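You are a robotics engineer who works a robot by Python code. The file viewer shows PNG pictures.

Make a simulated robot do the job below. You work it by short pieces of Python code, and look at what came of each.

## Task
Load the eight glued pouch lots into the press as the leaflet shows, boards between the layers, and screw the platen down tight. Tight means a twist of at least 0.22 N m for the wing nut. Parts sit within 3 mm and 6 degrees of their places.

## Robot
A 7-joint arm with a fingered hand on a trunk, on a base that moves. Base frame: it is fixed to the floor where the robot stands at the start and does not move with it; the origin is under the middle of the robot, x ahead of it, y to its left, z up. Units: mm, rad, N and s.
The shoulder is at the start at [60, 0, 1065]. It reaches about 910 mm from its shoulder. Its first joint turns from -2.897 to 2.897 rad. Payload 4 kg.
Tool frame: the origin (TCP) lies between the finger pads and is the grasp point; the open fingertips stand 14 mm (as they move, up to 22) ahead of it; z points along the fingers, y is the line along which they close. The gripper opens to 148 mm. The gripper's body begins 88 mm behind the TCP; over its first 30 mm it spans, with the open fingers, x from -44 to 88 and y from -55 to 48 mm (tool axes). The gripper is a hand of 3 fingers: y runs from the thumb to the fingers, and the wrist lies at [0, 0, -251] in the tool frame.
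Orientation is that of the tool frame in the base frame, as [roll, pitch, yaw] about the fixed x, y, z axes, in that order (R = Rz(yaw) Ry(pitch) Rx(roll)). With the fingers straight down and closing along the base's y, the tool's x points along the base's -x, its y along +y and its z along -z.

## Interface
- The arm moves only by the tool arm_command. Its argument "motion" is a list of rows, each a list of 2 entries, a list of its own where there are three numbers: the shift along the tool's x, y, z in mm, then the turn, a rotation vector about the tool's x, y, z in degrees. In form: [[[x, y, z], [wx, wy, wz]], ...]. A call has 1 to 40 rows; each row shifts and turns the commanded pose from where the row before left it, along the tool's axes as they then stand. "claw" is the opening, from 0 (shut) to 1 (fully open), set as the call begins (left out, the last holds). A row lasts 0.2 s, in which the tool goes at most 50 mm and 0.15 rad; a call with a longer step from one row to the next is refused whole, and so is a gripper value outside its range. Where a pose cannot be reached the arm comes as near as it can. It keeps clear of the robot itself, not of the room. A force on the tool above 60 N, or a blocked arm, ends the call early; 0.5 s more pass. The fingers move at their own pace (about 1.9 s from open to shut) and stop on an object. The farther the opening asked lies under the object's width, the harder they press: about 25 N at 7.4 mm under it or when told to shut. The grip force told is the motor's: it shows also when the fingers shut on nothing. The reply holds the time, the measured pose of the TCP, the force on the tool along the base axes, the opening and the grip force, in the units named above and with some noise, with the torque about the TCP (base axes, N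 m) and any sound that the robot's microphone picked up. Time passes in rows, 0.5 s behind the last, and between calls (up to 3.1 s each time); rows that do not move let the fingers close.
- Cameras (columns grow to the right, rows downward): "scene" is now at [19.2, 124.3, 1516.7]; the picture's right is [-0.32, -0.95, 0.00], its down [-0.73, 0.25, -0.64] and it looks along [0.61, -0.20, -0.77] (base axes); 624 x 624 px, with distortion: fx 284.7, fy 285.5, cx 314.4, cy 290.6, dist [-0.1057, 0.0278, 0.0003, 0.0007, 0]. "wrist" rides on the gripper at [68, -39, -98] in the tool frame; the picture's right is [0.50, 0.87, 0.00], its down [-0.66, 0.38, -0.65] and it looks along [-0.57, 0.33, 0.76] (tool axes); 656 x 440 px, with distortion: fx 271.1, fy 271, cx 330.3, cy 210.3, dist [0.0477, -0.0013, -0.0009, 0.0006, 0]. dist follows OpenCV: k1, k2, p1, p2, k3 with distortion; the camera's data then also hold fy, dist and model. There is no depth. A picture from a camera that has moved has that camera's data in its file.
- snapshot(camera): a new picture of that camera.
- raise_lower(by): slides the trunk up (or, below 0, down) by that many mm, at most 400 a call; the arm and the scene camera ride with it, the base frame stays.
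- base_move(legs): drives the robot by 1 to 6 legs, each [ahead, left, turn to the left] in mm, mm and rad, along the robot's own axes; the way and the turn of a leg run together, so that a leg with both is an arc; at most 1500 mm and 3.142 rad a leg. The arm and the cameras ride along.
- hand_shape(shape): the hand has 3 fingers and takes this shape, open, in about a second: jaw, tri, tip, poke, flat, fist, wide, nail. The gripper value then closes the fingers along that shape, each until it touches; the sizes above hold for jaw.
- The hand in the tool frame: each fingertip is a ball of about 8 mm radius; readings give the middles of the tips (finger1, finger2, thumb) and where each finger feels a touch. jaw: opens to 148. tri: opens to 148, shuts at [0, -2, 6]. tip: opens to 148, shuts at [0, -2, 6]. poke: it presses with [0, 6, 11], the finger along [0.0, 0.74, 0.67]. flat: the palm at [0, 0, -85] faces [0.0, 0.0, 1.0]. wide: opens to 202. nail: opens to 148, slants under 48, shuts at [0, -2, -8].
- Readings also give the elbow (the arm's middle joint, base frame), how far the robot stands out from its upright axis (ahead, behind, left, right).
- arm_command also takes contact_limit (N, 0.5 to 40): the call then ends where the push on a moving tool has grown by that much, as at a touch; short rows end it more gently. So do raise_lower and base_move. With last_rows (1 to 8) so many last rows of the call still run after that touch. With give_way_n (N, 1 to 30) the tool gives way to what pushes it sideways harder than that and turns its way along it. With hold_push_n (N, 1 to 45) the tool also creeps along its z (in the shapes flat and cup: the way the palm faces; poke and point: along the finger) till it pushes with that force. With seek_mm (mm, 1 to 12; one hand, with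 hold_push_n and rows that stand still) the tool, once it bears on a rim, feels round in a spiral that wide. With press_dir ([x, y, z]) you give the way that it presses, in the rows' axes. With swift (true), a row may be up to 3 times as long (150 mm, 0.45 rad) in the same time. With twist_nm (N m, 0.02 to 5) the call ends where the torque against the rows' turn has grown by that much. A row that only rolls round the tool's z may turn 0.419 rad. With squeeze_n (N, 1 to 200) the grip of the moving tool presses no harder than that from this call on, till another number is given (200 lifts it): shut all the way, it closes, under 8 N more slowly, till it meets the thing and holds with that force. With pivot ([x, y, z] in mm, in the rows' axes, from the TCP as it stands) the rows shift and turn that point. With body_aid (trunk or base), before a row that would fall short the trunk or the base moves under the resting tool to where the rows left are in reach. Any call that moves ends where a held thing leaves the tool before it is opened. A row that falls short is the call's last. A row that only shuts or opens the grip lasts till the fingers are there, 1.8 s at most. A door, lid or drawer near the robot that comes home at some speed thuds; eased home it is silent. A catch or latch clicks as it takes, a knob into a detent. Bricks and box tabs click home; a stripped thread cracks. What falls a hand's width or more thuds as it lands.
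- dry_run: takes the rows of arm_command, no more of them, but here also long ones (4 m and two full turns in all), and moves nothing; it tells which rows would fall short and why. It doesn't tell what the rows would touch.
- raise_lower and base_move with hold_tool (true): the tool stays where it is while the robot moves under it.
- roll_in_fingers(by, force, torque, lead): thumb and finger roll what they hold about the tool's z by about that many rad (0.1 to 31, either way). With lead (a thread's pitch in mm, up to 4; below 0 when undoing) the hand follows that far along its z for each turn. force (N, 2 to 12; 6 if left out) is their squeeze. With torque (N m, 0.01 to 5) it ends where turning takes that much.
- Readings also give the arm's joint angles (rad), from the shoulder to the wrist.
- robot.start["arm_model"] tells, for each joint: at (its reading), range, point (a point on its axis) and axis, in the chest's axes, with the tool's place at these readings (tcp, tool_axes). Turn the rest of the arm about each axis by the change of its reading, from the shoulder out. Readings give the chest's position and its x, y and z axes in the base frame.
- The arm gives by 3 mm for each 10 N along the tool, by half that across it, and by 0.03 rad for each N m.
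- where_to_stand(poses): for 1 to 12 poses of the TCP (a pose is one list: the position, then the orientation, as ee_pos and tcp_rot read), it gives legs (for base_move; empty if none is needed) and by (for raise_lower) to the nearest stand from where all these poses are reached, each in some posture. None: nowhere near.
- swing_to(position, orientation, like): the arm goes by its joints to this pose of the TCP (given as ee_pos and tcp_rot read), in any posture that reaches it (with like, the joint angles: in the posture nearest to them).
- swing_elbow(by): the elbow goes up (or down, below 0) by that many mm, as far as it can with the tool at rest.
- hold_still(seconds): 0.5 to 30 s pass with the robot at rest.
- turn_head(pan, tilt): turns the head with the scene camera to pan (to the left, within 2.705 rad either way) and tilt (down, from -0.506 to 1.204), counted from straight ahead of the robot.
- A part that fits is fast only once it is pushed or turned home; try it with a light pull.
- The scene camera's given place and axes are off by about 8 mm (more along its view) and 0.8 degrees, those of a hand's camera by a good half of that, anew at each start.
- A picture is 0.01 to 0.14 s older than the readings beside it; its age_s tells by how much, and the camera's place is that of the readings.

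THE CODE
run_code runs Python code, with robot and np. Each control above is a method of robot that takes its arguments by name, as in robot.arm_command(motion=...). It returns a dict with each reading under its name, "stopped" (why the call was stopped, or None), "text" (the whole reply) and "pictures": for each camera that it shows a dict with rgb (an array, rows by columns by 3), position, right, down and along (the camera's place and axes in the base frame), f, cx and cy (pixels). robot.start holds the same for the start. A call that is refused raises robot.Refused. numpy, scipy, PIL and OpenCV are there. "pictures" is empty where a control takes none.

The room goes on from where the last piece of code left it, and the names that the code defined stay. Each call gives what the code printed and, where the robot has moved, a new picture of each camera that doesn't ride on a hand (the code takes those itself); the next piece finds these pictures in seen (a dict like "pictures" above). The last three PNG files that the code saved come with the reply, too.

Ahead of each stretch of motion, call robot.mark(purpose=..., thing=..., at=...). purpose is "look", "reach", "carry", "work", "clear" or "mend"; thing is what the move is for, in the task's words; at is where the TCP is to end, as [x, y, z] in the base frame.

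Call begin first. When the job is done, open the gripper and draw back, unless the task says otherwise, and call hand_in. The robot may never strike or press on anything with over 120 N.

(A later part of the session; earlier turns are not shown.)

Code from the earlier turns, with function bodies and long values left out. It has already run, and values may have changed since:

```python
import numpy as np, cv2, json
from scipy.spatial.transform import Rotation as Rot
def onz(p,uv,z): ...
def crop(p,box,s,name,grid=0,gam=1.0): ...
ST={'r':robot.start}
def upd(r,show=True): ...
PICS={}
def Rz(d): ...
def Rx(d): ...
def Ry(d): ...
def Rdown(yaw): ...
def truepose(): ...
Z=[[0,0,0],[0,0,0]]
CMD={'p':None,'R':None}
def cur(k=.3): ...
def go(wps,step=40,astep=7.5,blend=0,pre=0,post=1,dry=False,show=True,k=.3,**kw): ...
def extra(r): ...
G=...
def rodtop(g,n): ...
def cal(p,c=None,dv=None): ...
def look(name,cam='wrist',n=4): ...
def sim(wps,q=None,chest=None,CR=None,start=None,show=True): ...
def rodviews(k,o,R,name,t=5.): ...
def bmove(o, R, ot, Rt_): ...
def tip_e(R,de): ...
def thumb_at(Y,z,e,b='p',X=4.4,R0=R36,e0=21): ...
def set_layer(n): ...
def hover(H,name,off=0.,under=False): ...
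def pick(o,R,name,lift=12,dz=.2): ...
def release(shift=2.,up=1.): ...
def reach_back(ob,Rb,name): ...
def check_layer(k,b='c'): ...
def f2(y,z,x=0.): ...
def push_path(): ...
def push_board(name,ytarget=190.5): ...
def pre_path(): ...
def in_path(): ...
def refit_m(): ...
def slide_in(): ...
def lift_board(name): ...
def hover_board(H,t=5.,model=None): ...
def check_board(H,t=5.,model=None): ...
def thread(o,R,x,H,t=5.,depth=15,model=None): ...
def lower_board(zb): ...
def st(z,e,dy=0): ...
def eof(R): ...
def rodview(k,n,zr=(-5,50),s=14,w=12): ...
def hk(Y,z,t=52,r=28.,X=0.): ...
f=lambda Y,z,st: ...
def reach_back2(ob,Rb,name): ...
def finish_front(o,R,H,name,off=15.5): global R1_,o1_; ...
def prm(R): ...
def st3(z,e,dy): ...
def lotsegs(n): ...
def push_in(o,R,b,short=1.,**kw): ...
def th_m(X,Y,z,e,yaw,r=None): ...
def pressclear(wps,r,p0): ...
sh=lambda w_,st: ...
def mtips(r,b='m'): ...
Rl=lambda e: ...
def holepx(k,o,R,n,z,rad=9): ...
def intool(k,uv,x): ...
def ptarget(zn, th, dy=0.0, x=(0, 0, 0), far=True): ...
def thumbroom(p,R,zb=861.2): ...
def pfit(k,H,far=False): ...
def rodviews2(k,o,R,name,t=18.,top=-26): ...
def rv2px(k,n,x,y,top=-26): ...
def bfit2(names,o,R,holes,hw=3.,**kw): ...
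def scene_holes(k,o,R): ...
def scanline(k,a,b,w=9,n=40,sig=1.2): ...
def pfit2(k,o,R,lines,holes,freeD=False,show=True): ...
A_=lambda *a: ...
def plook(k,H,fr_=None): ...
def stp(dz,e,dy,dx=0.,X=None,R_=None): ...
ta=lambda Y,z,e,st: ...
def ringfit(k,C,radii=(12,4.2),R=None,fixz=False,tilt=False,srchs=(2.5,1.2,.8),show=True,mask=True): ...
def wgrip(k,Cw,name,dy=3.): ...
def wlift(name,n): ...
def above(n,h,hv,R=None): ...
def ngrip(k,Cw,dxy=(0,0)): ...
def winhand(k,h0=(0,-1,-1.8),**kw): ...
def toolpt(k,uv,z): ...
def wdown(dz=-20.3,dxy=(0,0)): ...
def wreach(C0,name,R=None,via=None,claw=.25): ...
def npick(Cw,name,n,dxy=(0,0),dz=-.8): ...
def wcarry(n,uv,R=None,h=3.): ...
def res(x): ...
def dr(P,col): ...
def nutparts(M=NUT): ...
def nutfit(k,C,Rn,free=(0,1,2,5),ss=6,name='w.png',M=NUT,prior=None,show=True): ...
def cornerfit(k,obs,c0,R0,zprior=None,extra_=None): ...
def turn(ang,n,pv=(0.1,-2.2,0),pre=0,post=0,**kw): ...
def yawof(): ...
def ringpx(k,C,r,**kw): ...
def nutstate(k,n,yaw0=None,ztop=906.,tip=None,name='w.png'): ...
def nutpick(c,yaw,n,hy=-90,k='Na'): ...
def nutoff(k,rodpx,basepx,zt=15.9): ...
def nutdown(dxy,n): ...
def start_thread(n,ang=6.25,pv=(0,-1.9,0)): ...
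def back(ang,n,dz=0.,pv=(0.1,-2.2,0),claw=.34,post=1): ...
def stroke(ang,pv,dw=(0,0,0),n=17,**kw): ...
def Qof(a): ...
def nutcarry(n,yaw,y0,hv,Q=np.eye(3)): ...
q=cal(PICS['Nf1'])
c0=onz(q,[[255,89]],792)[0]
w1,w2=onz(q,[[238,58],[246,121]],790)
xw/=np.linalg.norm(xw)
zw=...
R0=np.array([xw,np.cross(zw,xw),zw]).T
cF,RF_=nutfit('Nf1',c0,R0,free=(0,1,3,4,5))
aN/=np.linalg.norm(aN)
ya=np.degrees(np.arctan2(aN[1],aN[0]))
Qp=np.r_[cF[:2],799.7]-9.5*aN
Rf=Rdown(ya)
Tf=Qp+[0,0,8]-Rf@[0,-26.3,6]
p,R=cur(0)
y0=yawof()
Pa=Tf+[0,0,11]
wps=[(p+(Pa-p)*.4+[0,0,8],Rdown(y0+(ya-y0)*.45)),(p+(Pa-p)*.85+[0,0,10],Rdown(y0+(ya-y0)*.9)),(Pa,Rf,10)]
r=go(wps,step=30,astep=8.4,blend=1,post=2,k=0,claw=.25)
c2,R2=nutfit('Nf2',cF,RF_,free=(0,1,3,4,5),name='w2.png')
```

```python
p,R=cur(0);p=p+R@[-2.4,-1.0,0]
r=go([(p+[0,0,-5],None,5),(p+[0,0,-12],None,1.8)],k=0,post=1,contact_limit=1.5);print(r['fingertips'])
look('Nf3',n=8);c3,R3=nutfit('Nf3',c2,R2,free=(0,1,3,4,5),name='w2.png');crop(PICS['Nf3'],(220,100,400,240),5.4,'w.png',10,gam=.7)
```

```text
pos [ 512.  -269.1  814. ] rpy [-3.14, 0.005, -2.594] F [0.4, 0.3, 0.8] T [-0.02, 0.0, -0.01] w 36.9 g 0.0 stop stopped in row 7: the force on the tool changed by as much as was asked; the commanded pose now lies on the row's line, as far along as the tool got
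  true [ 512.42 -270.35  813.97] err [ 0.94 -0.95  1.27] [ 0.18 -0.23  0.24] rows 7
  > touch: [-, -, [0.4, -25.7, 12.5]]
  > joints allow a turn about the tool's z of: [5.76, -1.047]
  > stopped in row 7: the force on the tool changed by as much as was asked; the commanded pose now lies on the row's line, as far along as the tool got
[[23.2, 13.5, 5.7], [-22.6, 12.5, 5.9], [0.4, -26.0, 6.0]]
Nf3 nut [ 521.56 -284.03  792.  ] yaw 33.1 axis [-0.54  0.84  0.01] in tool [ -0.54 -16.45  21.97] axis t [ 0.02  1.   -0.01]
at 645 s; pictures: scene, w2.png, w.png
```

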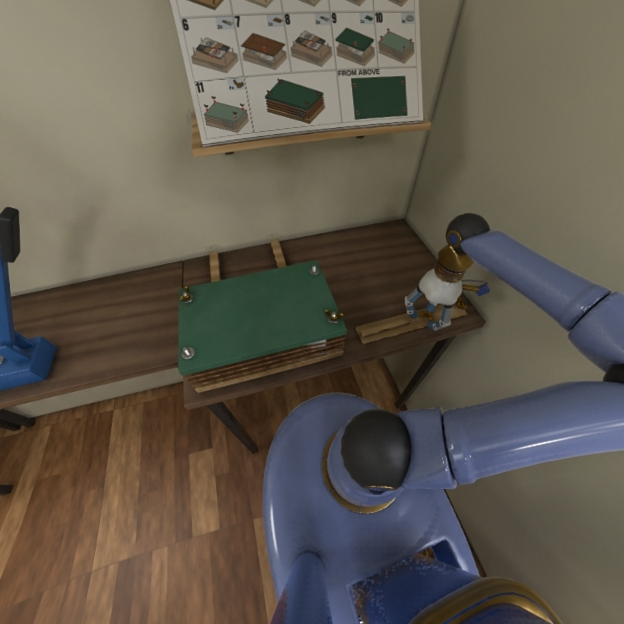

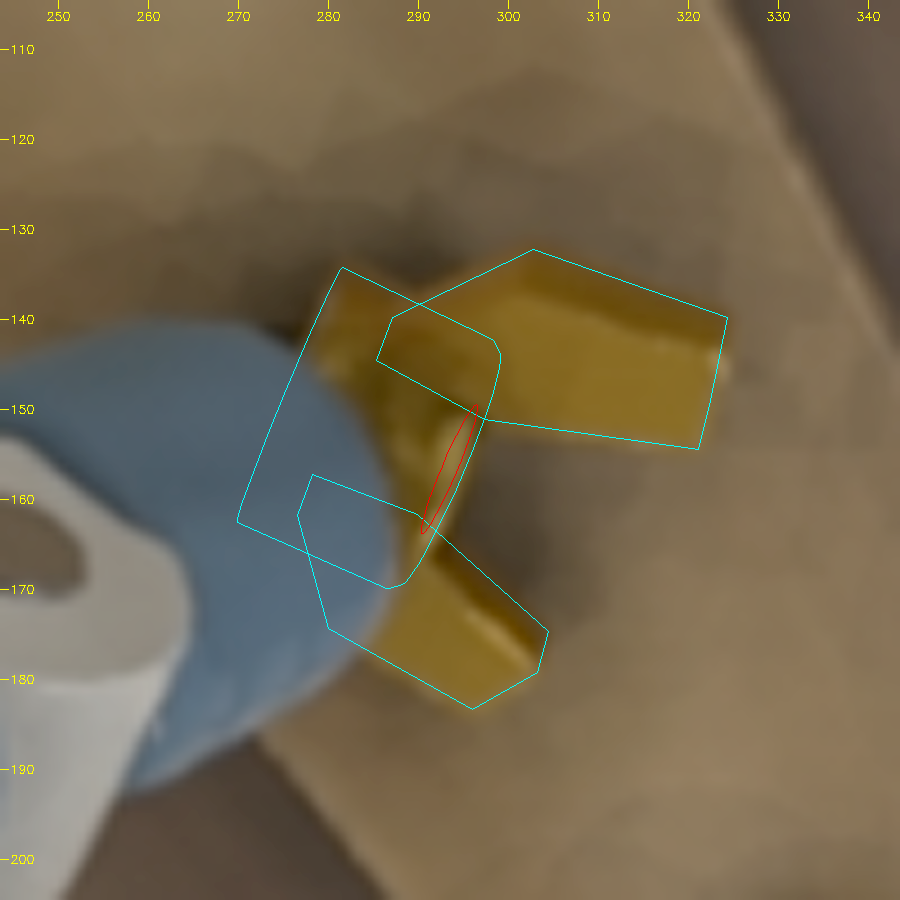

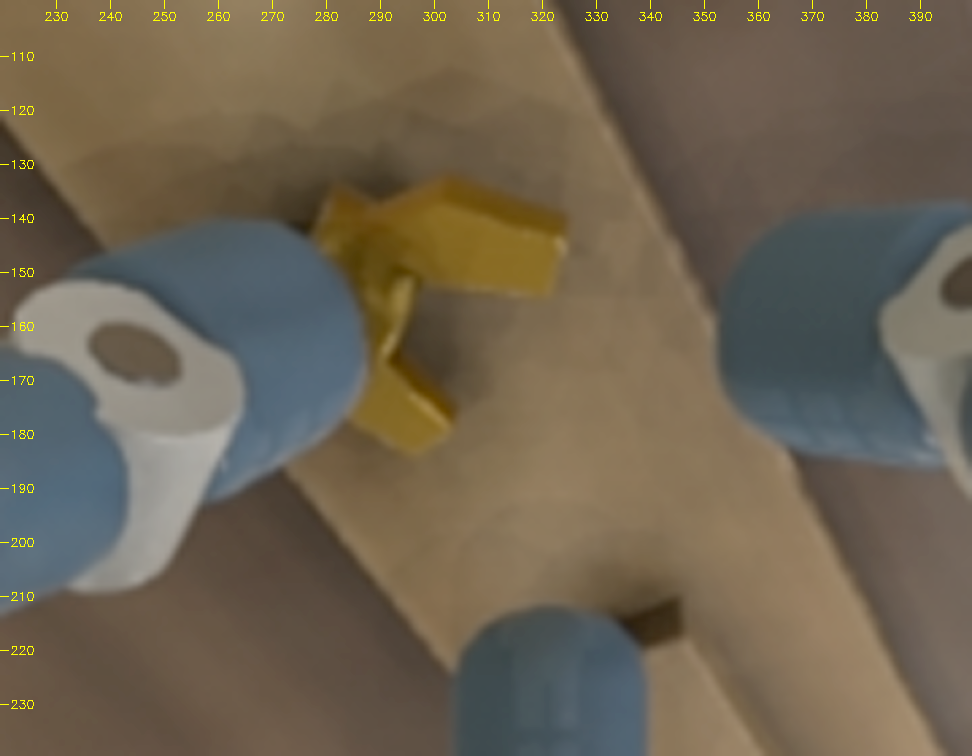

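```python
def arc(f,s0=.8,R_=7.5):
    f=np.radians(f);return np.array([0,(s0+R_*f)*np.cos(f)-(15.4+R_)*np.sin(f),-((s0+R_*f)*np.sin(f)+(15.4+R_)*np.cos(f))])
def arcrows(f0,f1,st=5):
    F=np.arange(f0,f1+.1,st);return [[(arc(b)-arc(a)).round(3).tolist(),[0,0,0]] for a,b in zip(F[:-1],F[1:])]
r=upd(robot.arm_command(motion=[Z]+arcrows(0,35),hold_push_n=2));extra(r);CMD['p']=None;print(r['fingertips'])
look('Nf4',n=8);crop(PICS['Nf4'],(220,100,400,240),5.4,'w.png',10,gam=.7)
```

```text
pos [ 516.5 -278.3  808.9] rpy [3.141, 0.005, -2.594] F [-0.3, 0.6, -0.2] T [0.02, -0.04, 0.03] w 37.3 g 0.0 stop None
  > joints allow a turn about the tool's z of: [5.76, -1.047]
[[23.2, 13.5, 5.7], [-22.6, 12.5, 5.9], [0.4, -26.0, 6.0]]
at 647 s; pictures: scene, w.png
```

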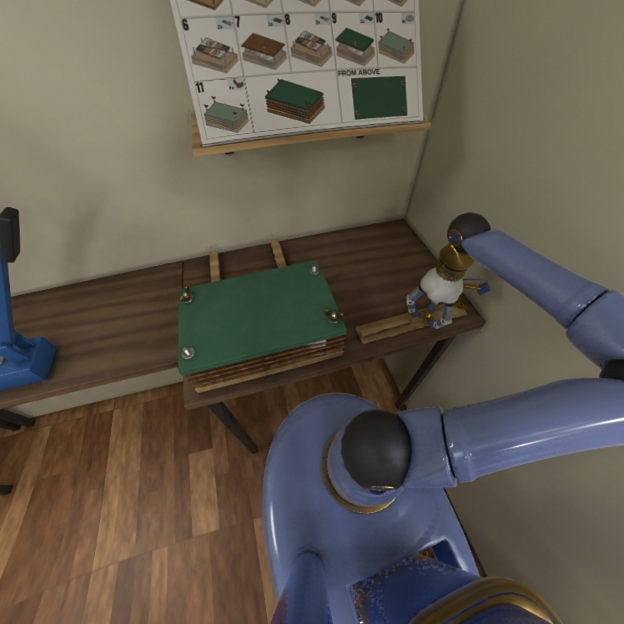

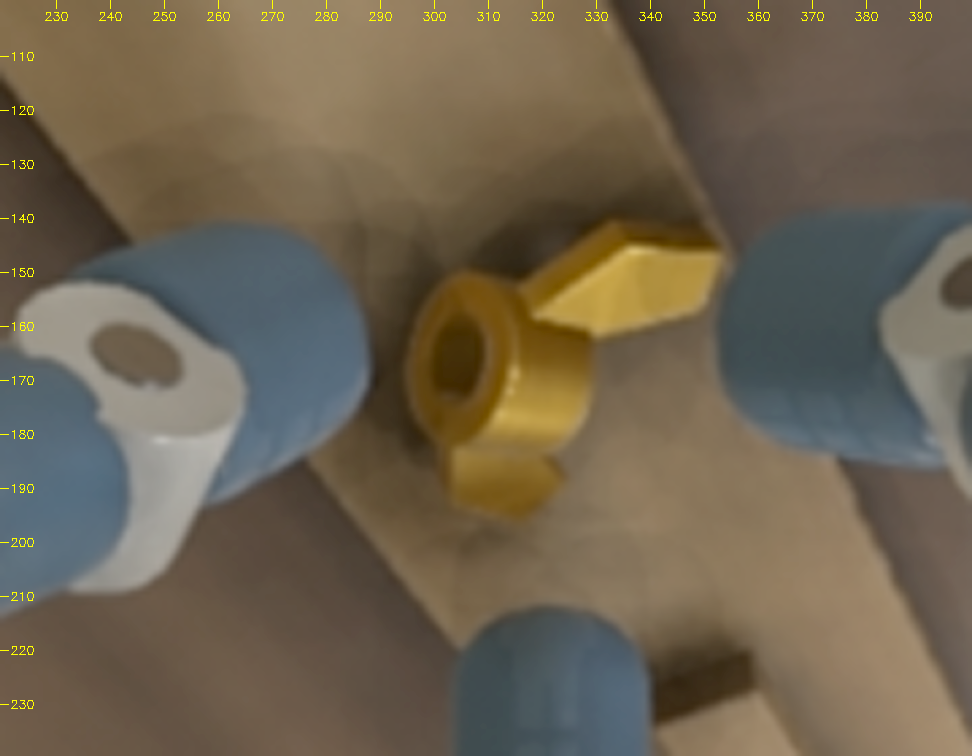

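```python
q=cal(PICS['Nf4']);crop(PICS['Nf4'],(285,130,365,205),12,'w2.png',5,gam=.7)
c0=onz(q,[[320,171]],791.5)[0]
R0=R3.copy();t_=np.cross(aN,[0,0,1.]);R0=np.array([t_,np.cross(aN,t_),aN]).T;R0=Rot.from_rotvec(-t_*np.radians(28)).as_matrix()@R0;print(R0)
c4,R4_=nutfit('Nf4',c0,R0,free=(0,1,3,4,5));print(R4_)
parts,_=nutparts()
for X in parts: W=c4+X@R4_.T;print(W[W[:,2].argmin()],W[:,2].max())
```

```text
[[ 0.85  0.24 -0.46]
 [ 0.52 -0.4   0.75]
 [-0.   -0.88 -0.47]]
Nf4 nut [ 514.73 -282.39  791.5 ] yaw 29.4 axis [-0.43  0.76 -0.49] in tool [ 2.41 -2.62 17.4 ] axis t [-0.03  0.87  0.49]
[[ 0.87  0.23 -0.43]
 [ 0.49 -0.43  0.76]
 [-0.01 -0.87 -0.49]]
[ 516.79 -286.13  785.07] 802.9480096241393
[ 521.07 -268.9   784.72] 796.0537007872005
[ 499.82 -280.89  784.88] 796.1576222229897
at 647 s; pictures: w2.png, w.png
```

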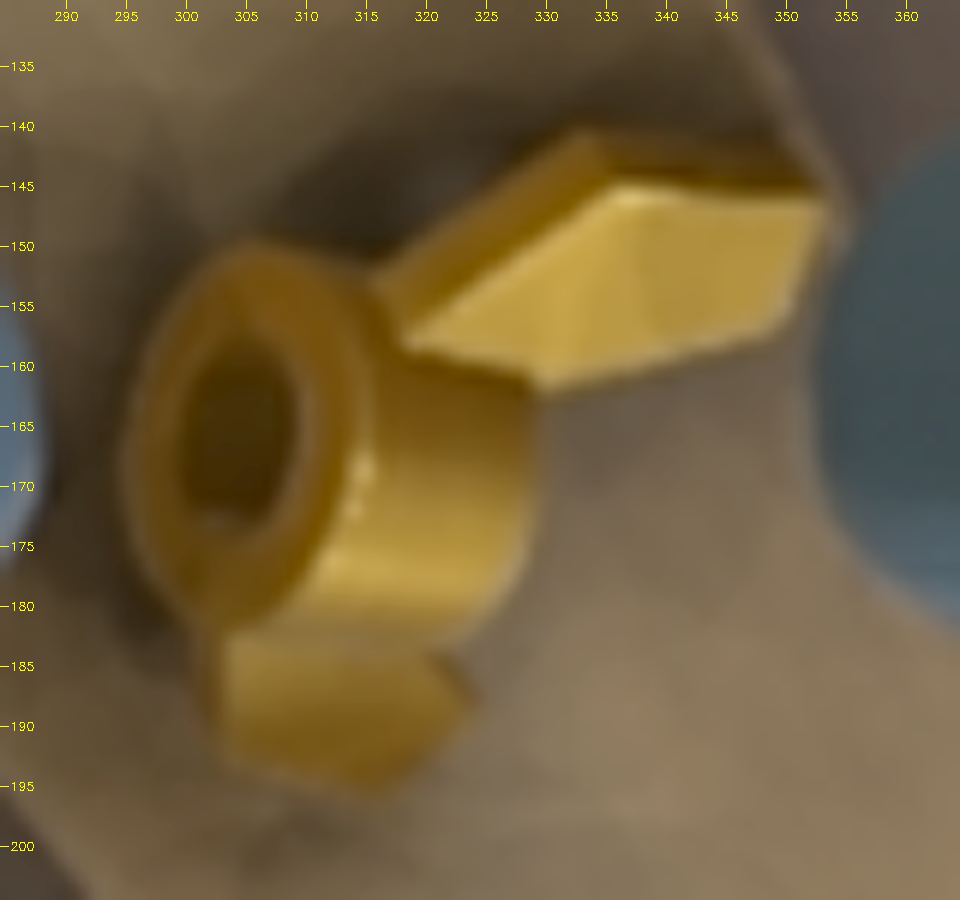

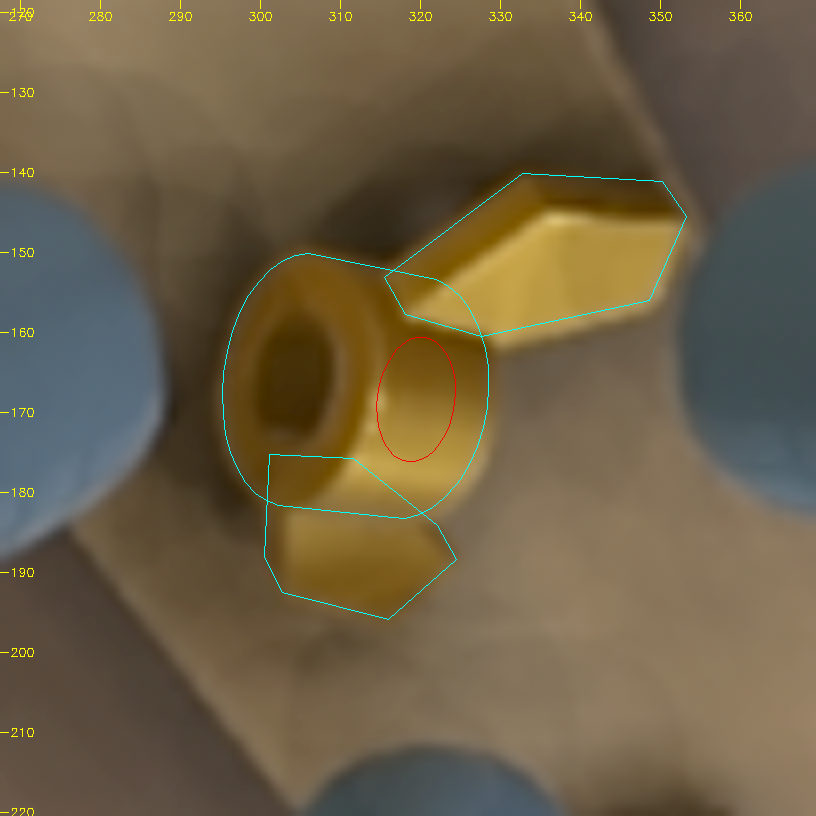

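```python
import time
HH=10.;RH=7.7;WP=np.array([(6.8,0),(12.2,10.8),(18.7,8.8),(16.8,-1.7),(7.2,-6.6)]);WT=1.65
g_=np.mgrid[-19:19:.4,-8:8:.4,-10:11:.4].reshape(3,-1).T+.2
def inpoly(P):
    e=np.roll(WP,-1,0)-WP;return np.all(e[None,:,0]*(P[:,None,1]-WP[None,:,1])-e[None,:,1]*(P[:,None,0]-WP[None,:,0])<=0,1)
rr=np.hypot(g_[:,0],g_[:,1]);ins=((rr<RH)&(rr>4)&(g_[:,2]<0))|((np.abs(g_[:,1])<WT)&inpoly(np.c_[np.abs(g_[:,0]),g_[:,2]]))
V_=g_[ins];MN=len(V_)*.064*8.5e-6;COM=V_.mean(0);D_=V_-COM;IN=MN*((D_**2).sum(1).mean()-(D_**2).mean(0));print(MN,COM,IN)
t=np.linspace(0,2*np.pi,20,endpoint=False)
GP=np.r_[np.c_[RH*np.cos(t),RH*np.sin(t),0*t],np.c_[RH*np.cos(t),RH*np.sin(t),0*t-HH],[[s*a,f*WT,b] for s in(1,-1) for f in(1,-1) for a,b in WP[1:4]]]-COM
E_=np.roll(WP,-1,0)-WP;EL=(E_**2).sum(1)
def cr(a,b): return np.stack([a[...,1]*b[...,2]-a[...,2]*b[...,1],a[...,2]*b[...,0]-a[...,0]*b[...,2],a[...,0]*b[...,1]-a[...,1]*b[...,0]],-1)
def closest(L):
    # L (B,S,3) sphere centres in nut frame -> (B,S,2,3): hub, nearer wing
    r=np.hypot(L[...,0],L[...,1])+1e-9;k=np.clip(r,4,RH)/r
    h=np.stack([L[...,0]*k,L[...,1]*k,np.clip(L[...,2],-HH,0)],-1)
    s=np.sign(L[...,0]);P=np.stack([np.abs(L[...,0]),L[...,2]],-1);d=P[...,None,:]-WP
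    u=np.clip((d*E_).sum(-1)/EL,0,1);C=WP+u[...,None]*E_;i=((P[...,None,:]-C)**2).sum(-1).argmin(-1)
    C=np.take_along_axis(C,i[...,None,None],-2)[...,0,:];inside=np.all(E_[:,0]*d[...,1]-E_[:,1]*d[...,0]<=0,-1);C=np.where(inside[...,None],P,C)
    return np.stack([h,np.stack([s*C[...,0],np.clip(L[...,1],-WT,WT),C[...,1]],-1)],-2)
def nsim(c0,R0,balls,T,mug,muf,creep=1.,kf=1.3,hold=None,Rb=8.,dt=2.5e-4,rec=None,step=None):
    # mm, kg, s ; forces in N (1 N = 1000 kg mm/s2); balls(t)->(B,S,3)
    B=len(mug);R=np.broadcast_to(R0,(B,3,3)).copy();x=np.broadcast_to(c0,(B,3))+R@COM;v=np.zeros((B,3));w=np.zeros((B,3))
    b=balls(0.).copy();b1=b.copy();S=b.shape[1];tg=np.zeros((B,len(GP),3));tf=np.zeros((B,S,2,3));dz=np.zeros(B);out=[];creep=np.broadcast_to(creep,(B,));Fm=np.zeros(B)
    for it in range(int(T/dt)):
        if it%8==0: aim=balls(it*dt)+np.c_[0*dz,0*dz,dz][:,None]
        b1+=(aim-b1)*dt/.11;vb=(b1-b)/.11;b+=vb*dt
        r=np.einsum('bij,pj->bpi',R,GP);pen=-(x[:,None,2]+r[...,2]);vp=v[:,None]+cr(w[:,None],r);on=pen>0
        N=np.where(on,np.maximum(3*pen-.003*vp[...,2],0),0);vt=vp.copy();vt[...,2]=0
        tg=(tg-2*vt*dt)*(1-2*creep*dt)[:,None,None]*on[...,None];ft=tg-.002*vt;n_=np.sqrt((ft**2).sum(-1))+1e-12;k=np.minimum(1,mug[:,None]*N/n_)[...,None];ft=ft*k;tg=np.where(k<1,ft,tg)
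        ft[...,2]+=N;F=ft.sum(1);M=cr(r,ft).sum(1)
        L=np.einsum('bji,bsj->bsi',R,b-x[:,None])+COM;rc=np.einsum('bij,bskj->bski',R,closest(L)-COM);d=x[:,None,None]+rc-b[:,:,None];dist=np.sqrt((d**2).sum(-1))+1e-9;n=d/dist[...,None];on=dist<Rb
        vr=v[:,None,None]+cr(w[:,None,None],rc)-vb[:,:,None];vn=(vr*n).sum(-1);N=np.where(on,np.maximum(kf*(Rb-dist)-.003*vn,0),0);vt=vr-vn[...,None]*n
        tf=(tf-1.5*vt*dt)*(1-1.5*creep*dt)[:,None,None,None]*on[...,None];tf-=(tf*n).sum(-1)[...,None]*n;ft=tf-.002*vt;n_=np.sqrt((ft**2).sum(-1))+1e-12;k=np.minimum(1,muf[:,None,None]*N/n_)[...,None];ft=ft*k;tf=np.where(k<1,ft,tf)
        f=ft+N[...,None]*n;Ff=f.sum((1,2));F+=Ff;M+=cr(rc,f).sum((1,2));Fm=np.maximum(Fm,-Ff[:,2])
        if hold is not None: dz-=hold(it*dt,-Ff[:,2])*dt
        v+=(F*1000/MN+[0,0,-9810])*dt;wl=np.einsum('bji,bj->bi',R,w);wl+=(np.einsum('bji,bj->bi',R,M)*1000-cr(wl,IN*wl))/IN*dt;w=np.einsum('bij,bj->bi',R,wl);x+=v*dt
        R+=cr(w[:,None],R.transpose(0,2,1)).transpose(0,2,1)*dt
        if it%10==0: R=1.5*R-.5*R@R.transpose(0,2,1)@R
        if rec and it%int(rec/dt)==0: out.append(np.degrees(np.arcsin(np.clip(R[:,2,2],-1,1))))
    return x-R@COM,R,np.array(out),dz,Fm
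# frame: nut's top direction = +y, wings along x, ground z=0
RL=np.array([[1,0,0],[0,0,1.],[0,-1,0]]);RL0=Ry(16)@RL
MG,MF,CRP=[a.ravel() for a in np.meshgrid([.2,.3,.45,.7],[.4,.7,1.1],[.3,3.],indexing='ij')]
def balls(t):
    f=np.clip((t-.4)/1.4,0,1)*35;a=arc(f);return np.tile([[[-.7,-10+a[1],-a[2]-.1]]],(len(MG),1,1))
t0=time.time();c_,R_,o,dz,Fm=nsim(np.array([0,0,7.7]),RL0,balls,2.4,MG,MF,CRP,hold=lambda t,F:2*(2-F)*(t>.2),rec=.2);print(time.time()-t0)
for i in range(len(MG)): print(MG[i],MF[i],CRP[i],o[:,i].round().astype(int),c_[i].round(1),dz[i].round(1))
```

```text
0.01827296 [ 0.    0.   -2.23] [0.67 1.82 1.59]
12.278754472732544
0.2 0.4 0.3 [ 0  0  0  1  4  9 14 19 24 83 90 90] [ 0.  -0.3 10. ] -4.3
0.2 0.4 3.0 [ 0  0  1  2  4  9 13 18 23 90 90 90] [ 1.  -2.3 10. ] -4.6
0.2 0.7 0.3 [ 0  0  0  1  4  9 14 19 24 83 90 90] [-0.  -0.5 10. ] -4.3
0.2 0.7 3.0 [ 0  0  1  2  4  9 13 18 23 90 90 90] [ 1.  -2.2 10. ] -4.6
0.2 1.1 0.3 [ 0  0  0  1  4  9 14 19 24 83 90 90] [-0.  -0.5 10. ] -4.3
0.2 1.1 3.0 [ 0  0  1  2  4  9 13 18 23 90 90 90] [ 0.9 -2.2 10. ] -4.6
0.3 0.4 0.3 [ 0  0  0  1  4  9 14 19 24 29 33 34] [ 0.9 -4.4 12.5] -2.1
0.3 0.4 3.0 [  0   0   1   2   4   9  13  18  23  28  32 -10] [-4.6  8.8  6.7] -3.4
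0.3 0.7 0.3 [ 0  0  0  1  4  9 14 19 24 29 33 34] [ 0.9 -4.9 12.4] -2.1
0.3 0.7 3.0 [ 0  0  1  2  4  9 13 18 23 28 32  5] [-4.3  9.1  6.7] -3.4
0.3 1.1 0.3 [ 0  0  0  1  4  9 14 19 24 29 33 34] [ 0.9 -5.  12.4] -2.1
0.3 1.1 3.0 [ 0  0  1  2  4  9 13 18 23 28 32 11] [-4.3  9.2  6.7] -3.4
0.45 0.4 0.3 [ 0  0  0  1  4  9 14 19 24 29 33 34] [ 0.2 -5.9 11.6] -1.8
0.45 0.4 3.0 [ 0  0  1  2  4  9 13 18 23 27 31 33] [-0.9 -4.9 11.5] -2.3
0.45 0.7 0.3 [ 0  0  0  1  4  9 14 19 24 29 33 34] [ 0.2 -5.9 11.6] -1.8
0.45 0.7 3.0 [ 0  0  1  2  4  9 13 18 23 27 31 33] [-0.9 -4.9 11.5] -2.3
0.45 1.1 0.3 [ 0  0  0  1  4  9 14 19 24 29 33 34] [ 0.2 -5.9 11.6] -1.8
0.45 1.1 3.0 [ 0  0  1  2  4  9 13 18 23 27 31 33] [-0.9 -4.9 11.5] -2.3
0.7 0.4 0.3 [ 0  0  0  1  4  9 14 19 24 29 33 34] [ 0.2 -5.9 11.6] -1.8
0.7 0.4 3.0 [ 0  0  1  2  4  9 13 18 23 27 31 32] [ 0.3 -4.9 11.5] -2.2
0.7 0.7 0.3 [ 0  0  0  1  4  9 14 19 24 29 33 34] [ 0.2 -5.9 11.6] -1.8
0.7 0.7 3.0 [ 0  0  1  2  4  9 13 18 23 27 31 32] [ 0.3 -4.9 11.5] -2.2
0.7 1.1 0.3 [ 0  0  0  1  4  9 14 19 24 29 33 34] [ 0.2 -5.9 11.6] -1.8
0.7 1.1 3.0 [ 0  0  1  2  4  9 13 18 23 27 31 32] [ 0.3 -4.9 11.5] -2.2
at 647 s; pictures: none, as the robot has not moved
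```

```python
rng=np.random.default_rng(0);B=48
def rnd(B):
    return dict(mg=rng.uniform(.2,.6,B),mf=rng.uniform(.45,1.1,B),cp=np.exp(rng.uniform(np.log(.5),np.log(6),B)),e=np.c_[rng.uniform(-1.2,1.2,B),rng.uniform(-1.2,1.2,B),rng.uniform(-.5,.5,B)],roll=rng.uniform(-14,14,B))
def path2(f,s0,Re,h):
    f=np.radians(f);return np.array([0,-10+(s0+Re*f)*np.cos(f)-h*np.sin(f),(s0+Re*f)*np.sin(f)+h*np.cos(f)])
def trial(P,two,s0,pre,Td,fend=70,hold=None):
    B=len(P['mg']);half=8.7;dzc=np.sqrt(15.7**2-half**2) if two else 15.7;h=7.7+dzc;Re=8*dzc/15.7
    off=np.array([[half,0,0],[-half,0,0],[0,-15,0]]) if two else np.array([[0,0,0.]])
    def balls(t):
        u=np.clip((t-.5)/Td,0,1);a=path2(u*fend,s0,Re,h)-[0,0,pre*min(1,t/.15)];v=np.clip((t-.5-Td)/.3,0,1);a=a+np.array([0,-9,3])*v
        return (a+P['e']*[1,1,min(1,t/.15)])[:,None]+off+[0,0,.3*(t<.01)]
    R0=np.array([Ry(a)@RL for a in P['roll']])
    c_,R_,o,dz,Fm=nsim(np.array([0,0,7.7]),R0,balls,1.4+Td,P['mg'],P['mf'],P['cp'],hold=hold)
    ok=R_[:,2,2]>.95;print('two' if two else 'one','s0',s0,'pre',pre,'T',Td,'ok %.2f'%ok.mean(),'Fmax %.1f'%Fm.max(),'max slide %.0f'%np.linalg.norm(c_[:,:2]-[0,-10],axis=1).max(),'fails mg',P['mg'][~ok].round(2)[:10],flush=True);return ok,c_,R_
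P_=rnd(B);t0=time.time()
for two,s0,pre,Td in[(0,.8,1.3,.6),(1,.8,1.,.6),(0,3,1.3,.6),(1,3,1.,.6)]: trial(P_,two,s0,pre,Td)
print(time.time()-t0)
```

```text
one s0 0.8 pre 1.3 T 0.6 ok 0.98 Fmax 2.0 max slide 18 fails mg [0.2]
two s0 0.8 pre 1.0 T 0.6 ok 0.69 Fmax 2.9 max slide 19 fails mg [0.31 0.21 0.53 0.57 0.27 0.37 0.21 0.47 0.48 0.36]
one s0 3 pre 1.3 T 0.6 ok 0.94 Fmax 3.4 max slide 15 fails mg [0.21 0.49 0.36]
two s0 3 pre 1.0 T 0.6 ok 0.58 Fmax 7.3 max slide 17 fails mg [0.31 0.53 0.57 0.44 0.49 0.57 0.54 0.27 0.55 0.37]
44.9903347492218
at 647 s; pictures: none, as the robot has not moved
```

```python
t0=time.time()
for two,s0,pre,Td in[(0,.8,2.2,.6),(0,-.5,1.3,.6),(0,.8,.7,.6)]: trial(P_,two,s0,pre,Td)
# phase 1 from the tips-down pose
a0=29.;R0=Rx(-a0)@RL;Tp=np.array([0,0,0.]);c0=Tp+Rx(-a0)@[0,0,7.7];print(R0[:,2],c0)
def p1(f): return Rx(-f)@[0,-10+.5,15.4]+[0,0,8]
def balls(t):
    u=np.clip((t-.5)/.8,0,1);a=p1(a0*(1-u))-[0,0,1.2*min(1,t/.15)];return (a+P_['e']*[1,1,min(1,t/.15)])[:,None]+[0,0,.6*(t<.01)]
c_,R_,o,dz,Fm=nsim(c0,R0,balls,2.6,P_['mg'],P_['mf'],P_['cp'],rec=.2)
print(o[-1].round(),np.abs(c_[:,0]).max(),c_[:,1].min(),c_[:,1].max(),Fm.max(),time.time()-t0)
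```

```text
one s0 0.8 pre 2.2 T 0.6 ok 0.98 Fmax 2.9 max slide 19 fails mg [0.21]
one s0 -0.5 pre 1.3 T 0.6 ok 0.94 Fmax 2.0 max slide 20 fails mg [0.21 0.2  0.21]
one s0 0.8 pre 0.7 T 0.6 ok 0.73 Fmax 2.5 max slide 14 fails mg [0.31 0.53 0.49 0.57 0.54 0.32 0.47 0.48 0.36 0.32]
[ 0.    0.87 -0.48] [0.   3.73 6.73]
[ 4.  0.  0.  0.  1.  3.  1.  0.  8.  1.  3. -0.  0.  1.  1. -0.  1.  4.  2.  1. -0.  2.  2.  4.  2.  8.  1.  2.  2.  7.  1.  5.  4.  1.  1.  0.  1.
  3.  1.  1.  1.  1.  1.  7.  3.  1.  1.  1.] 5.382710296882988 -2.1291015422257784 6.233520664437941 1.7937619618184601 43.86298608779907
at 647 s; pictures: none, as the robot has not moved
```

```python
def fullpath(s0,pre,fend=70):
    A=[Rx(-f)@[0,-10+s0,15.4]+[0,0,8] for f in np.linspace(a0,0,4)];Bq=[path2(f,s0,8,23.4) for f in np.linspace(0,fend,4)[1:]]
    W=np.array(A+Bq);W[1:,2]-=pre;W[0,2]-=1.;return np.r_[W,[W[-1]+[0,-8,3]]]
t0=time.time()
for s0,pre,dtr in[(.5,1.9,.2),(1.5,1.9,.2),(.5,2.6,.2)]:
    W=fullpath(s0,pre);ts=.6+dtr*np.arange(len(W))
    def balls(t):
        a=np.array([np.interp(t,ts,W[:,i]) for i in range(3)])+[0,0,2*max(0,1-t/.1)];return (a+P_['e']*[1,1,.6])[:,None]
    c_,R_,o,dz,Fm=nsim(c0,R0,balls,ts[-1]+.7,P_['mg'],P_['mf'],P_['cp'],rec=.2);ok=R_[:,2,2]>.95
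    print(s0,pre,'ok %.2f'%ok.mean(),'F %.1f'%Fm.max(),'end',c_[ok,:2].mean(0).round(1),np.abs(c_[:,:2]).max(0).round(),P_['mg'][~ok].round(2),P_['e'][~ok,0].round(1),flush=True)
print(W,time.time()-t0)
```

```text
0.5 1.9 ok 0.79 F 5.7 end [ -0.3 -14.1] [16. 19.] [0.31 0.22 0.21 0.2  0.27 0.21 0.25 0.36 0.25 0.32] [ 1.  -1.1  0.8  0.5 -1.1  0.7 -0.5  0.7  0.4  0.6]
1.5 1.9 ok 0.88 F 4.8 end [ -0.4 -14.1] [15. 19.] [0.2  0.21 0.27 0.21 0.25 0.32] [ 0.5 -0.9 -1.1  0.7 -0.5  0.6]
0.5 2.6 ok 0.88 F 7.2 end [ -0.1 -10.4] [17. 20.] [0.31 0.22 0.2  0.27 0.21 0.25] [ 1.  -1.1  0.5 -1.1  0.7 -0.5]
[[  0.    -0.84  25.07]
 [  0.    -3.87  23.08]
 [  0.    -6.78  22.18]
 [  0.    -9.5   20.8 ]
 [  0.   -15.82  20.37]
 [  0.   -22.21  18.56]
 [  0.   -28.47  15.06]
 [  0.   -36.47  18.06]] 41.384570360183716
at 647 s; pictures: none, as the robot has not moved
```

```python
def trow(P): return [[(np.array(b,float)-np.array(a,float)).round(3).tolist(),[0,0,0]] for a,b in zip(P[:-1],P[1:])]
robot.mark(purpose='mend',thing='wing nut',at=(truepose()[0]+[-5,9,5]).tolist())
# tool-frame offsets of the TCP from here (z positive = down)
r=upd(robot.arm_command(motion=trow([[0,0,0],[.5,3,-7],[1.7,12,-11.5],[2.5,18.7,-10.7]])+[Z]));extra(r)
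look('Nf5',n=8);c5,R5=nutfit('Nf5',c4,R4_,free=(0,1,3,4,5));print(r['fingertips'],PICS['Nf5']['tcp'])
```

```text
pos [ 505.3 -263.5  819.3] rpy [3.141, 0.005, -2.594] F [0.5, 0.7, 0.6] T [-0.01, -0.02, 0.0] w 37.3 g 0.1 stop None
  > joints allow a turn about the tool's z of: [5.76, -1.222]
Nf5 nut [ 515.86 -281.29  791.5 ] yaw 28.7 axis [-0.41  0.76 -0.5 ] in tool [  0.39 -20.78  27.67] axis t [-0.05  0.86  0.51]
[[23.2, 13.5, 5.7], [-22.6, 12.5, 5.9], [0.4, -26.0, 6.0]] [ 505.33 -263.42  819.21]
at 648 s; pictures: scene, w.png
```

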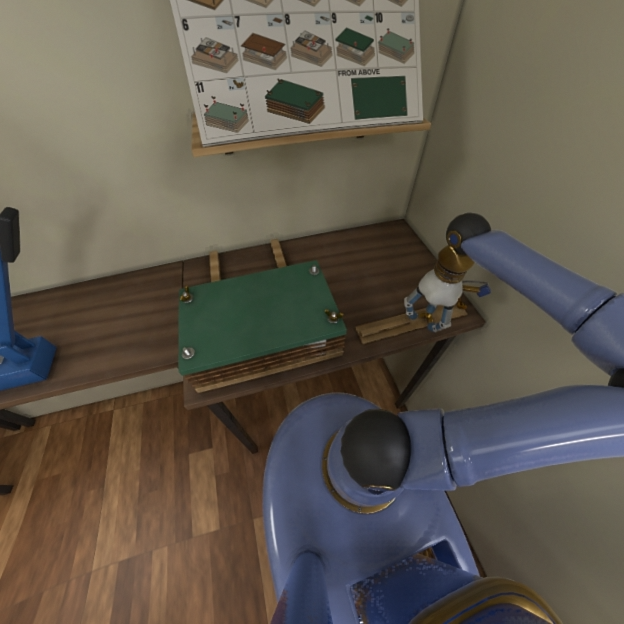

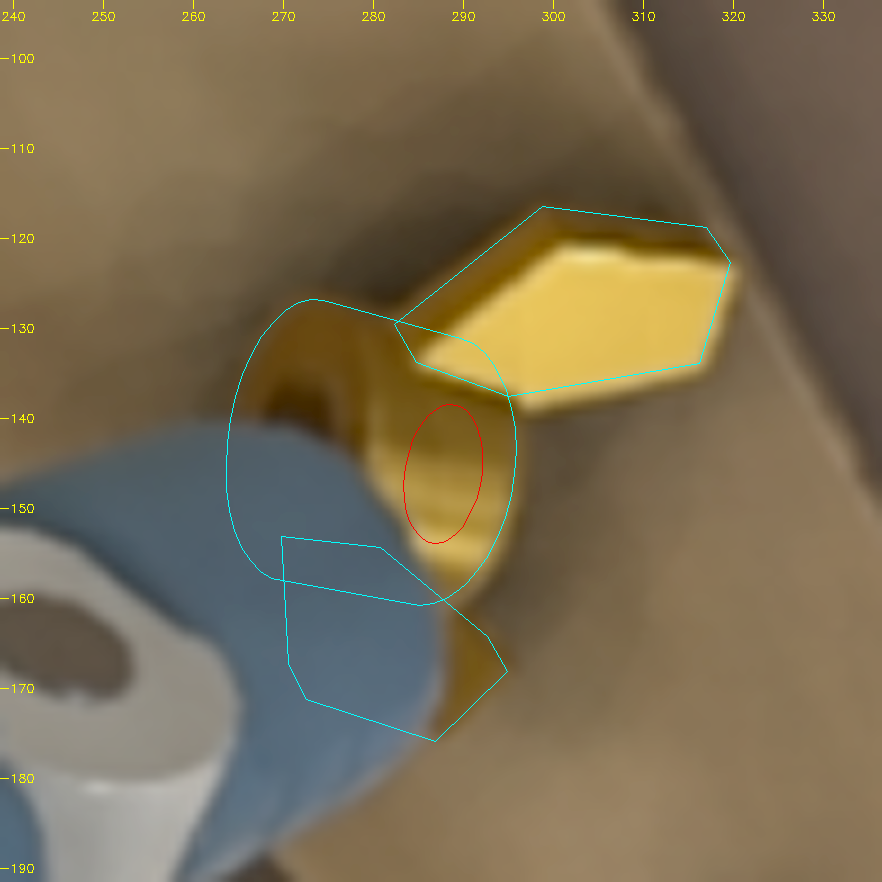

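```python
P=[[0,0,0],[.3,.6,1.4],[.3,.6,2.9],[.45,-2.4,3.4],[.6,-5.3,4.4],[.75,-8.,5.9]]
r=upd(robot.arm_command(motion=trow(P)+[Z]*2));extra(r);print(r['fingertips'])
look('Nf6',n=8);Rflat=Rot.from_rotvec(R5[:,0]*np.radians(28)).as_matrix()@R5
c6,R6=nutfit('Nf6',np.r_[(c5-3.7*aN)[:2],792.],Rflat,free=(0,1,3,4,5));print(R6,PICS['Nf6']['tcp'])
```

```text
pos [ 508.3 -270.5  814.5] rpy [3.141, 0.005, -2.594] F [0.1, -0.2, 1.2] T [-0.03, -0.03, -0.05] w 36.1 g 0.1 stop None
  > mean force: [0.13, -0.3, 0.63]
  > touch: [-, -, [0.6, -24.1, 13.0]]
  > joints allow a turn about the tool's z of: [5.76, -1.047]
[[23.2, 13.5, 5.7], [-22.6, 12.5, 5.9], [0.4, -26.0, 6.0]]
Nf6 nut [ 518.38 -284.73  792.  ] yaw 28.8 axis [-0.48  0.87  0.06] in tool [ -1.44 -16.93  21.95] axis t [-0.04  1.   -0.06]
[[ 0.88 -0.   -0.48]
 [ 0.48  0.07  0.87]
 [ 0.03 -1.    0.06]] [ 508.3  -271.06  813.95]
at 650 s; pictures: scene, w.png
```

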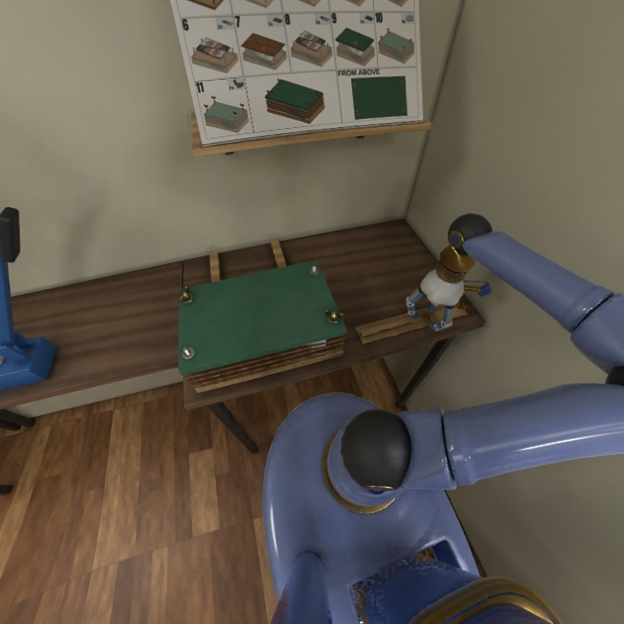

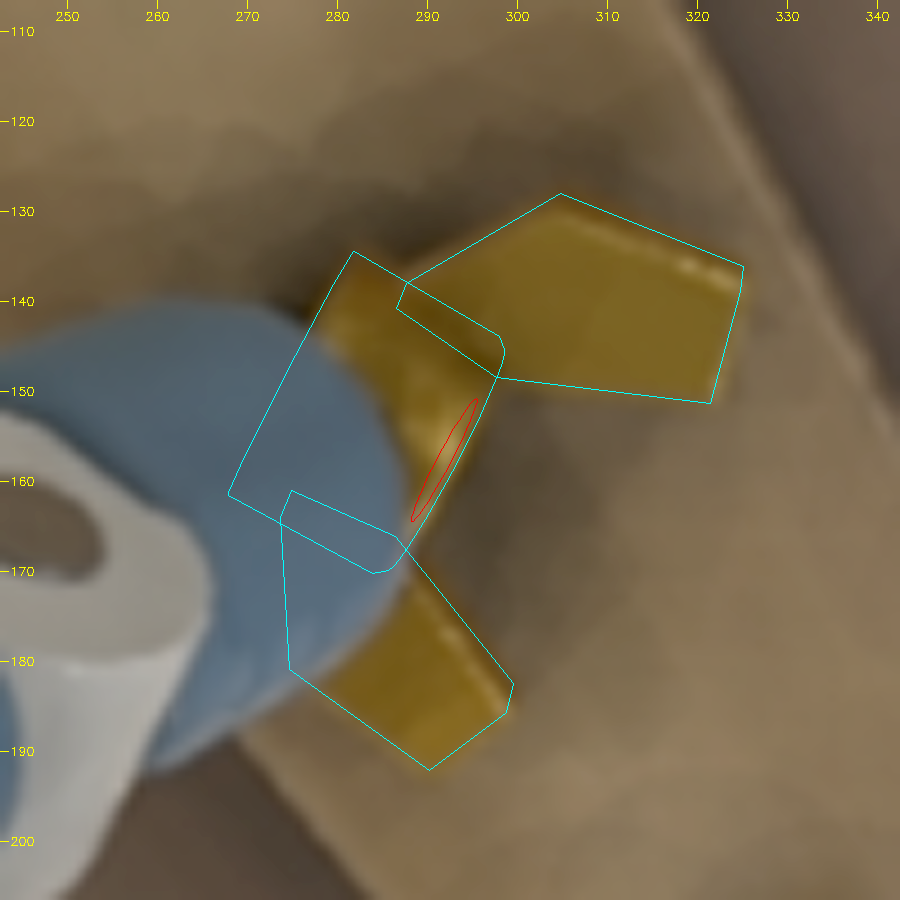

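```python
W=np.array([path2(f,1.3,8,23.4) for f in np.linspace(0,70,4)]);W=W-W[0];W[:,2]*=-1
P=[[0,0,0]]+[[-.3,0,1.3]]+[[-.5,w[1],w[2]+1.4] for w in W[1:]];P.append([-.5,P[-1][1]-8,P[-1][2]-4]);P.append([-.5,P[-1][1]-2,P[-1][2]-9]);print(np.round(P,1))
r=upd(robot.arm_command(motion=trow(P)+[Z]));extra(r);CMD['p']=None
look('Nf7',n=8);crop(PICS['Nf7'],(250,100,430,240),5.4,'w.png',10,gam=.7)
```

```text
[[  0.    0.    0. ]
 [ -0.3   0.    1.3]
 [ -0.5  -6.4   1.5]
 [ -0.5 -13.    3.1]
 [ -0.5 -19.5   6.4]
 [ -0.5 -27.5   2.4]
 [ -0.5 -29.5  -6.6]]
pos [ 524.4 -295.8  819.5] rpy [3.141, 0.005, -2.594] F [0.5, 0.6, 0.0] T [0.0, -0.03, 0.03] w 36.5 g 0.0 stop None
  > joints allow a turn about the tool's z of: [5.76, -1.047]
at 651 s; pictures: scene, w.png
```

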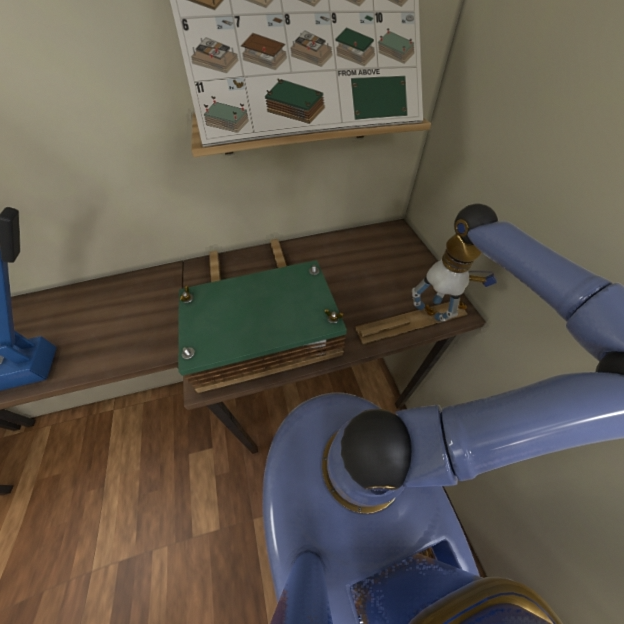

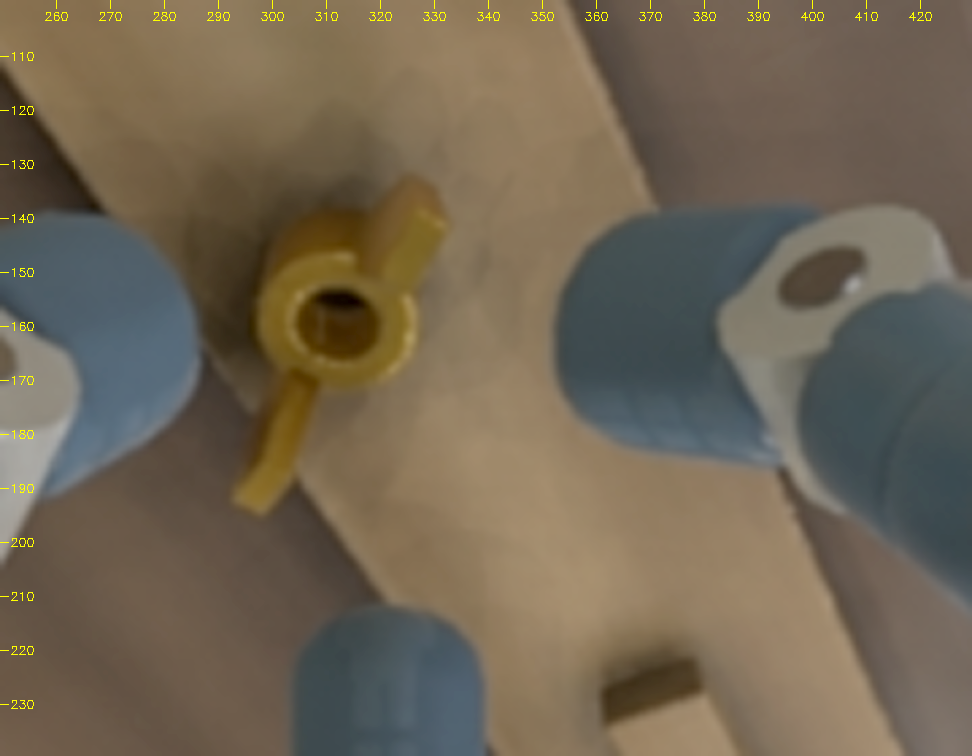

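```python
q=cal(PICS['Nf7']);dzz=(PICS['Nf7']['tcp'][2]-ST['r']['ee_pos'][2])/2;c=onz(q,[[312.3,159.4]],794.2+dzz)[0];c7,R7=nutfit('Nf7',c,Rz(31),free=(0,1,5),name=None);print(c,PICS['Nf7']['tcp'])
y7=np.degrees(np.arctan2(R7[1,0],R7[0,0]))
def nutgrip(c,yaw,hy,k,claw=.205):
    Rg=Rdown(yaw+hy);T=np.r_[c[:2],798.]+Rg@[0,1.6,0]
    p,R=cur(0);d=T-PICS[k]['tcp'];print('move',d)
    r=go([(p+[d[0],d[1],d[2]+13],Rg,11),(p+[d[0],d[1],d[2]+6],None,7),(p+d,None,2)],k=0,post=0,contact_limit=2,claw=claw)
    look('Npre',n=6);crop(PICS['Npre'],(265,135,375,235),8,'w2.png',10,gam=.7)
robot.mark(purpose='mend',thing='wing nut',at=[c[0],c[1],800.])
nutgrip(c,y7,90,'Nf7')
```

```text
Nf7 nut [ 528.25 -300.61  794.53] yaw 31.4 axis [0. 0. 1.] in tool [-0.02 -6.43 25.61] axis t [-0.  0. -1.]
[ 527.47 -301.03  794.53] [ 524.83 -295.23  820.15]
move [  1.81  -4.43 -22.15]
pos [ 527.1 -299.3  801. ] rpy [3.141, 0.005, -2.594] F [-0.2, -0.4, 0.3] T [-0.04, 0.06, 0.01] w 29.2 g 0.0 stop stopped in row 5: the force on the tool changed by as much as was asked; the commanded pose now lies on the row's line, as far along as the tool got
  true [ 526.63 -299.32  800.45] err [-0.    0.34  2.45] [ 0.17 -0.07  0.01] rows 5
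  > touch: [[19.0, 9.9, 15.0], -, -]
  > joints allow a turn about the tool's z of: [5.76, -1.047]
  > stopped in row 5: the force on the tool changed by as much as was asked; the commanded pose now lies on the row's line, as far along as the tool got
at 653 s; pictures: scene, w2.png
```

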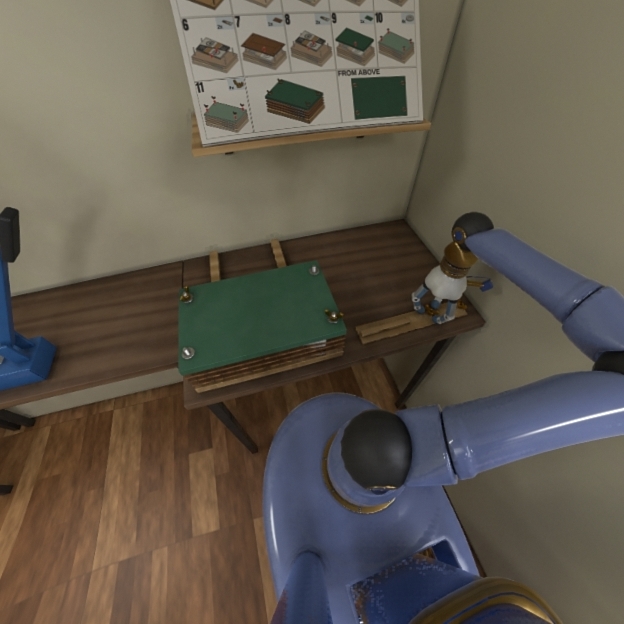

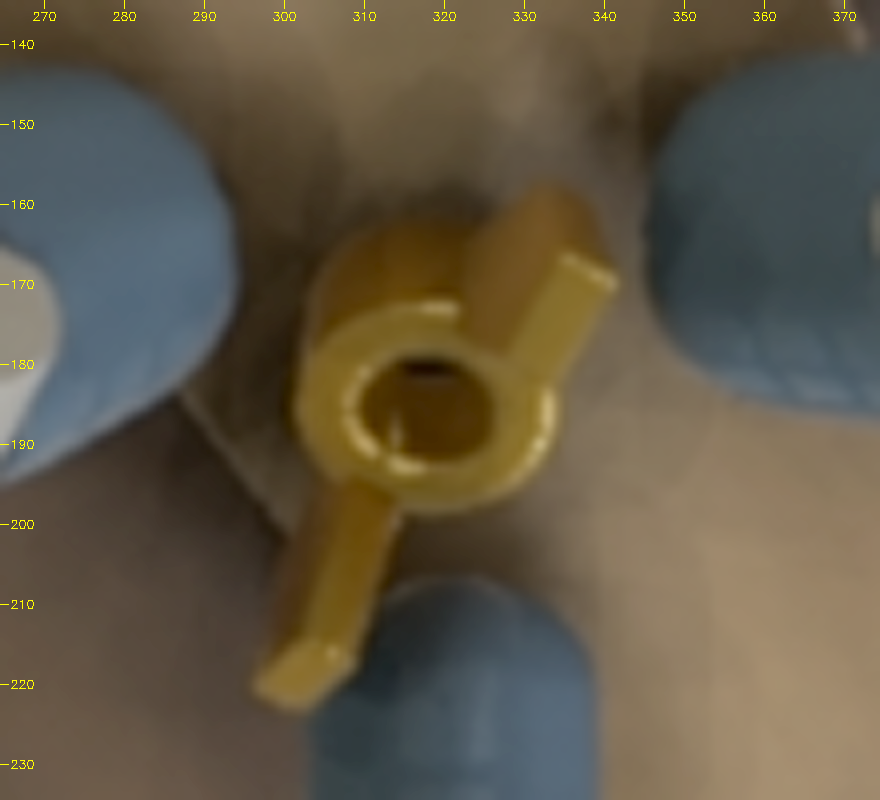

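```python
def nutlift(n):
    r=upd(robot.arm_command(motion=[[[0,0,.7],[0,0,0]],Z,Z,Z],claw=0,squeeze_n=8));print(r['fingertips'],r.get('touch'));CMD['p']=None
    robot.mark(purpose='carry',thing='wing nut',at=(rodtop(G,n)+[0,0,2]).tolist())
    p,R=cur(0);r=go([(p+[0,0,6],None,6),(p+[0,0,16],None,10)],k=0,pre=0,post=1);print(r['fingertips'])
    look('Ng',n=10);crop(PICS['Ng'],(285,150,355,230),12,'w.png',5,gam=.65)
nutlift('BR')
```

```text
pos [ 527.1 -299.7  801. ] rpy [-3.14, 0.003, -2.594] F [-0.6, -0.8, 2.7] T [-0.09, 0.02, -0.01] w 10.9 g 7.9 stop None
[[11.9, 7.5, 5.9], [-10.6, 6.8, 5.6], [0.1, -14.7, 5.8]] [[6.5, 4.5, 5.7], [-7.3, 4.4, 6.0], [-0.2, -10.6, 8.2]]
pos [ 525.9 -300.2  815.7] rpy [3.141, 0.005, -2.594] F [-1.0, 0.4, -0.2] T [0.0, -0.02, -0.01] w 11.0 g 7.9 stop None
  true [ 525.05 -299.28  814.79] err [-1.13 -0.18 -1.03] [ 0.05  0.15 -0.1 ] rows 3
  > touch: [[6.4, 3.4, 6.3], [-7.0, 3.9, 5.5], [-1.3, -10.2, 6.6]]
  > joints allow a turn about the tool's z of: [5.76, -1.047]
[[11.3, 5.6, 6.5], [-10.6, 6.8, 5.6], [0.1, -14.7, 5.8]]
at 656 s; pictures: scene, w.png
```

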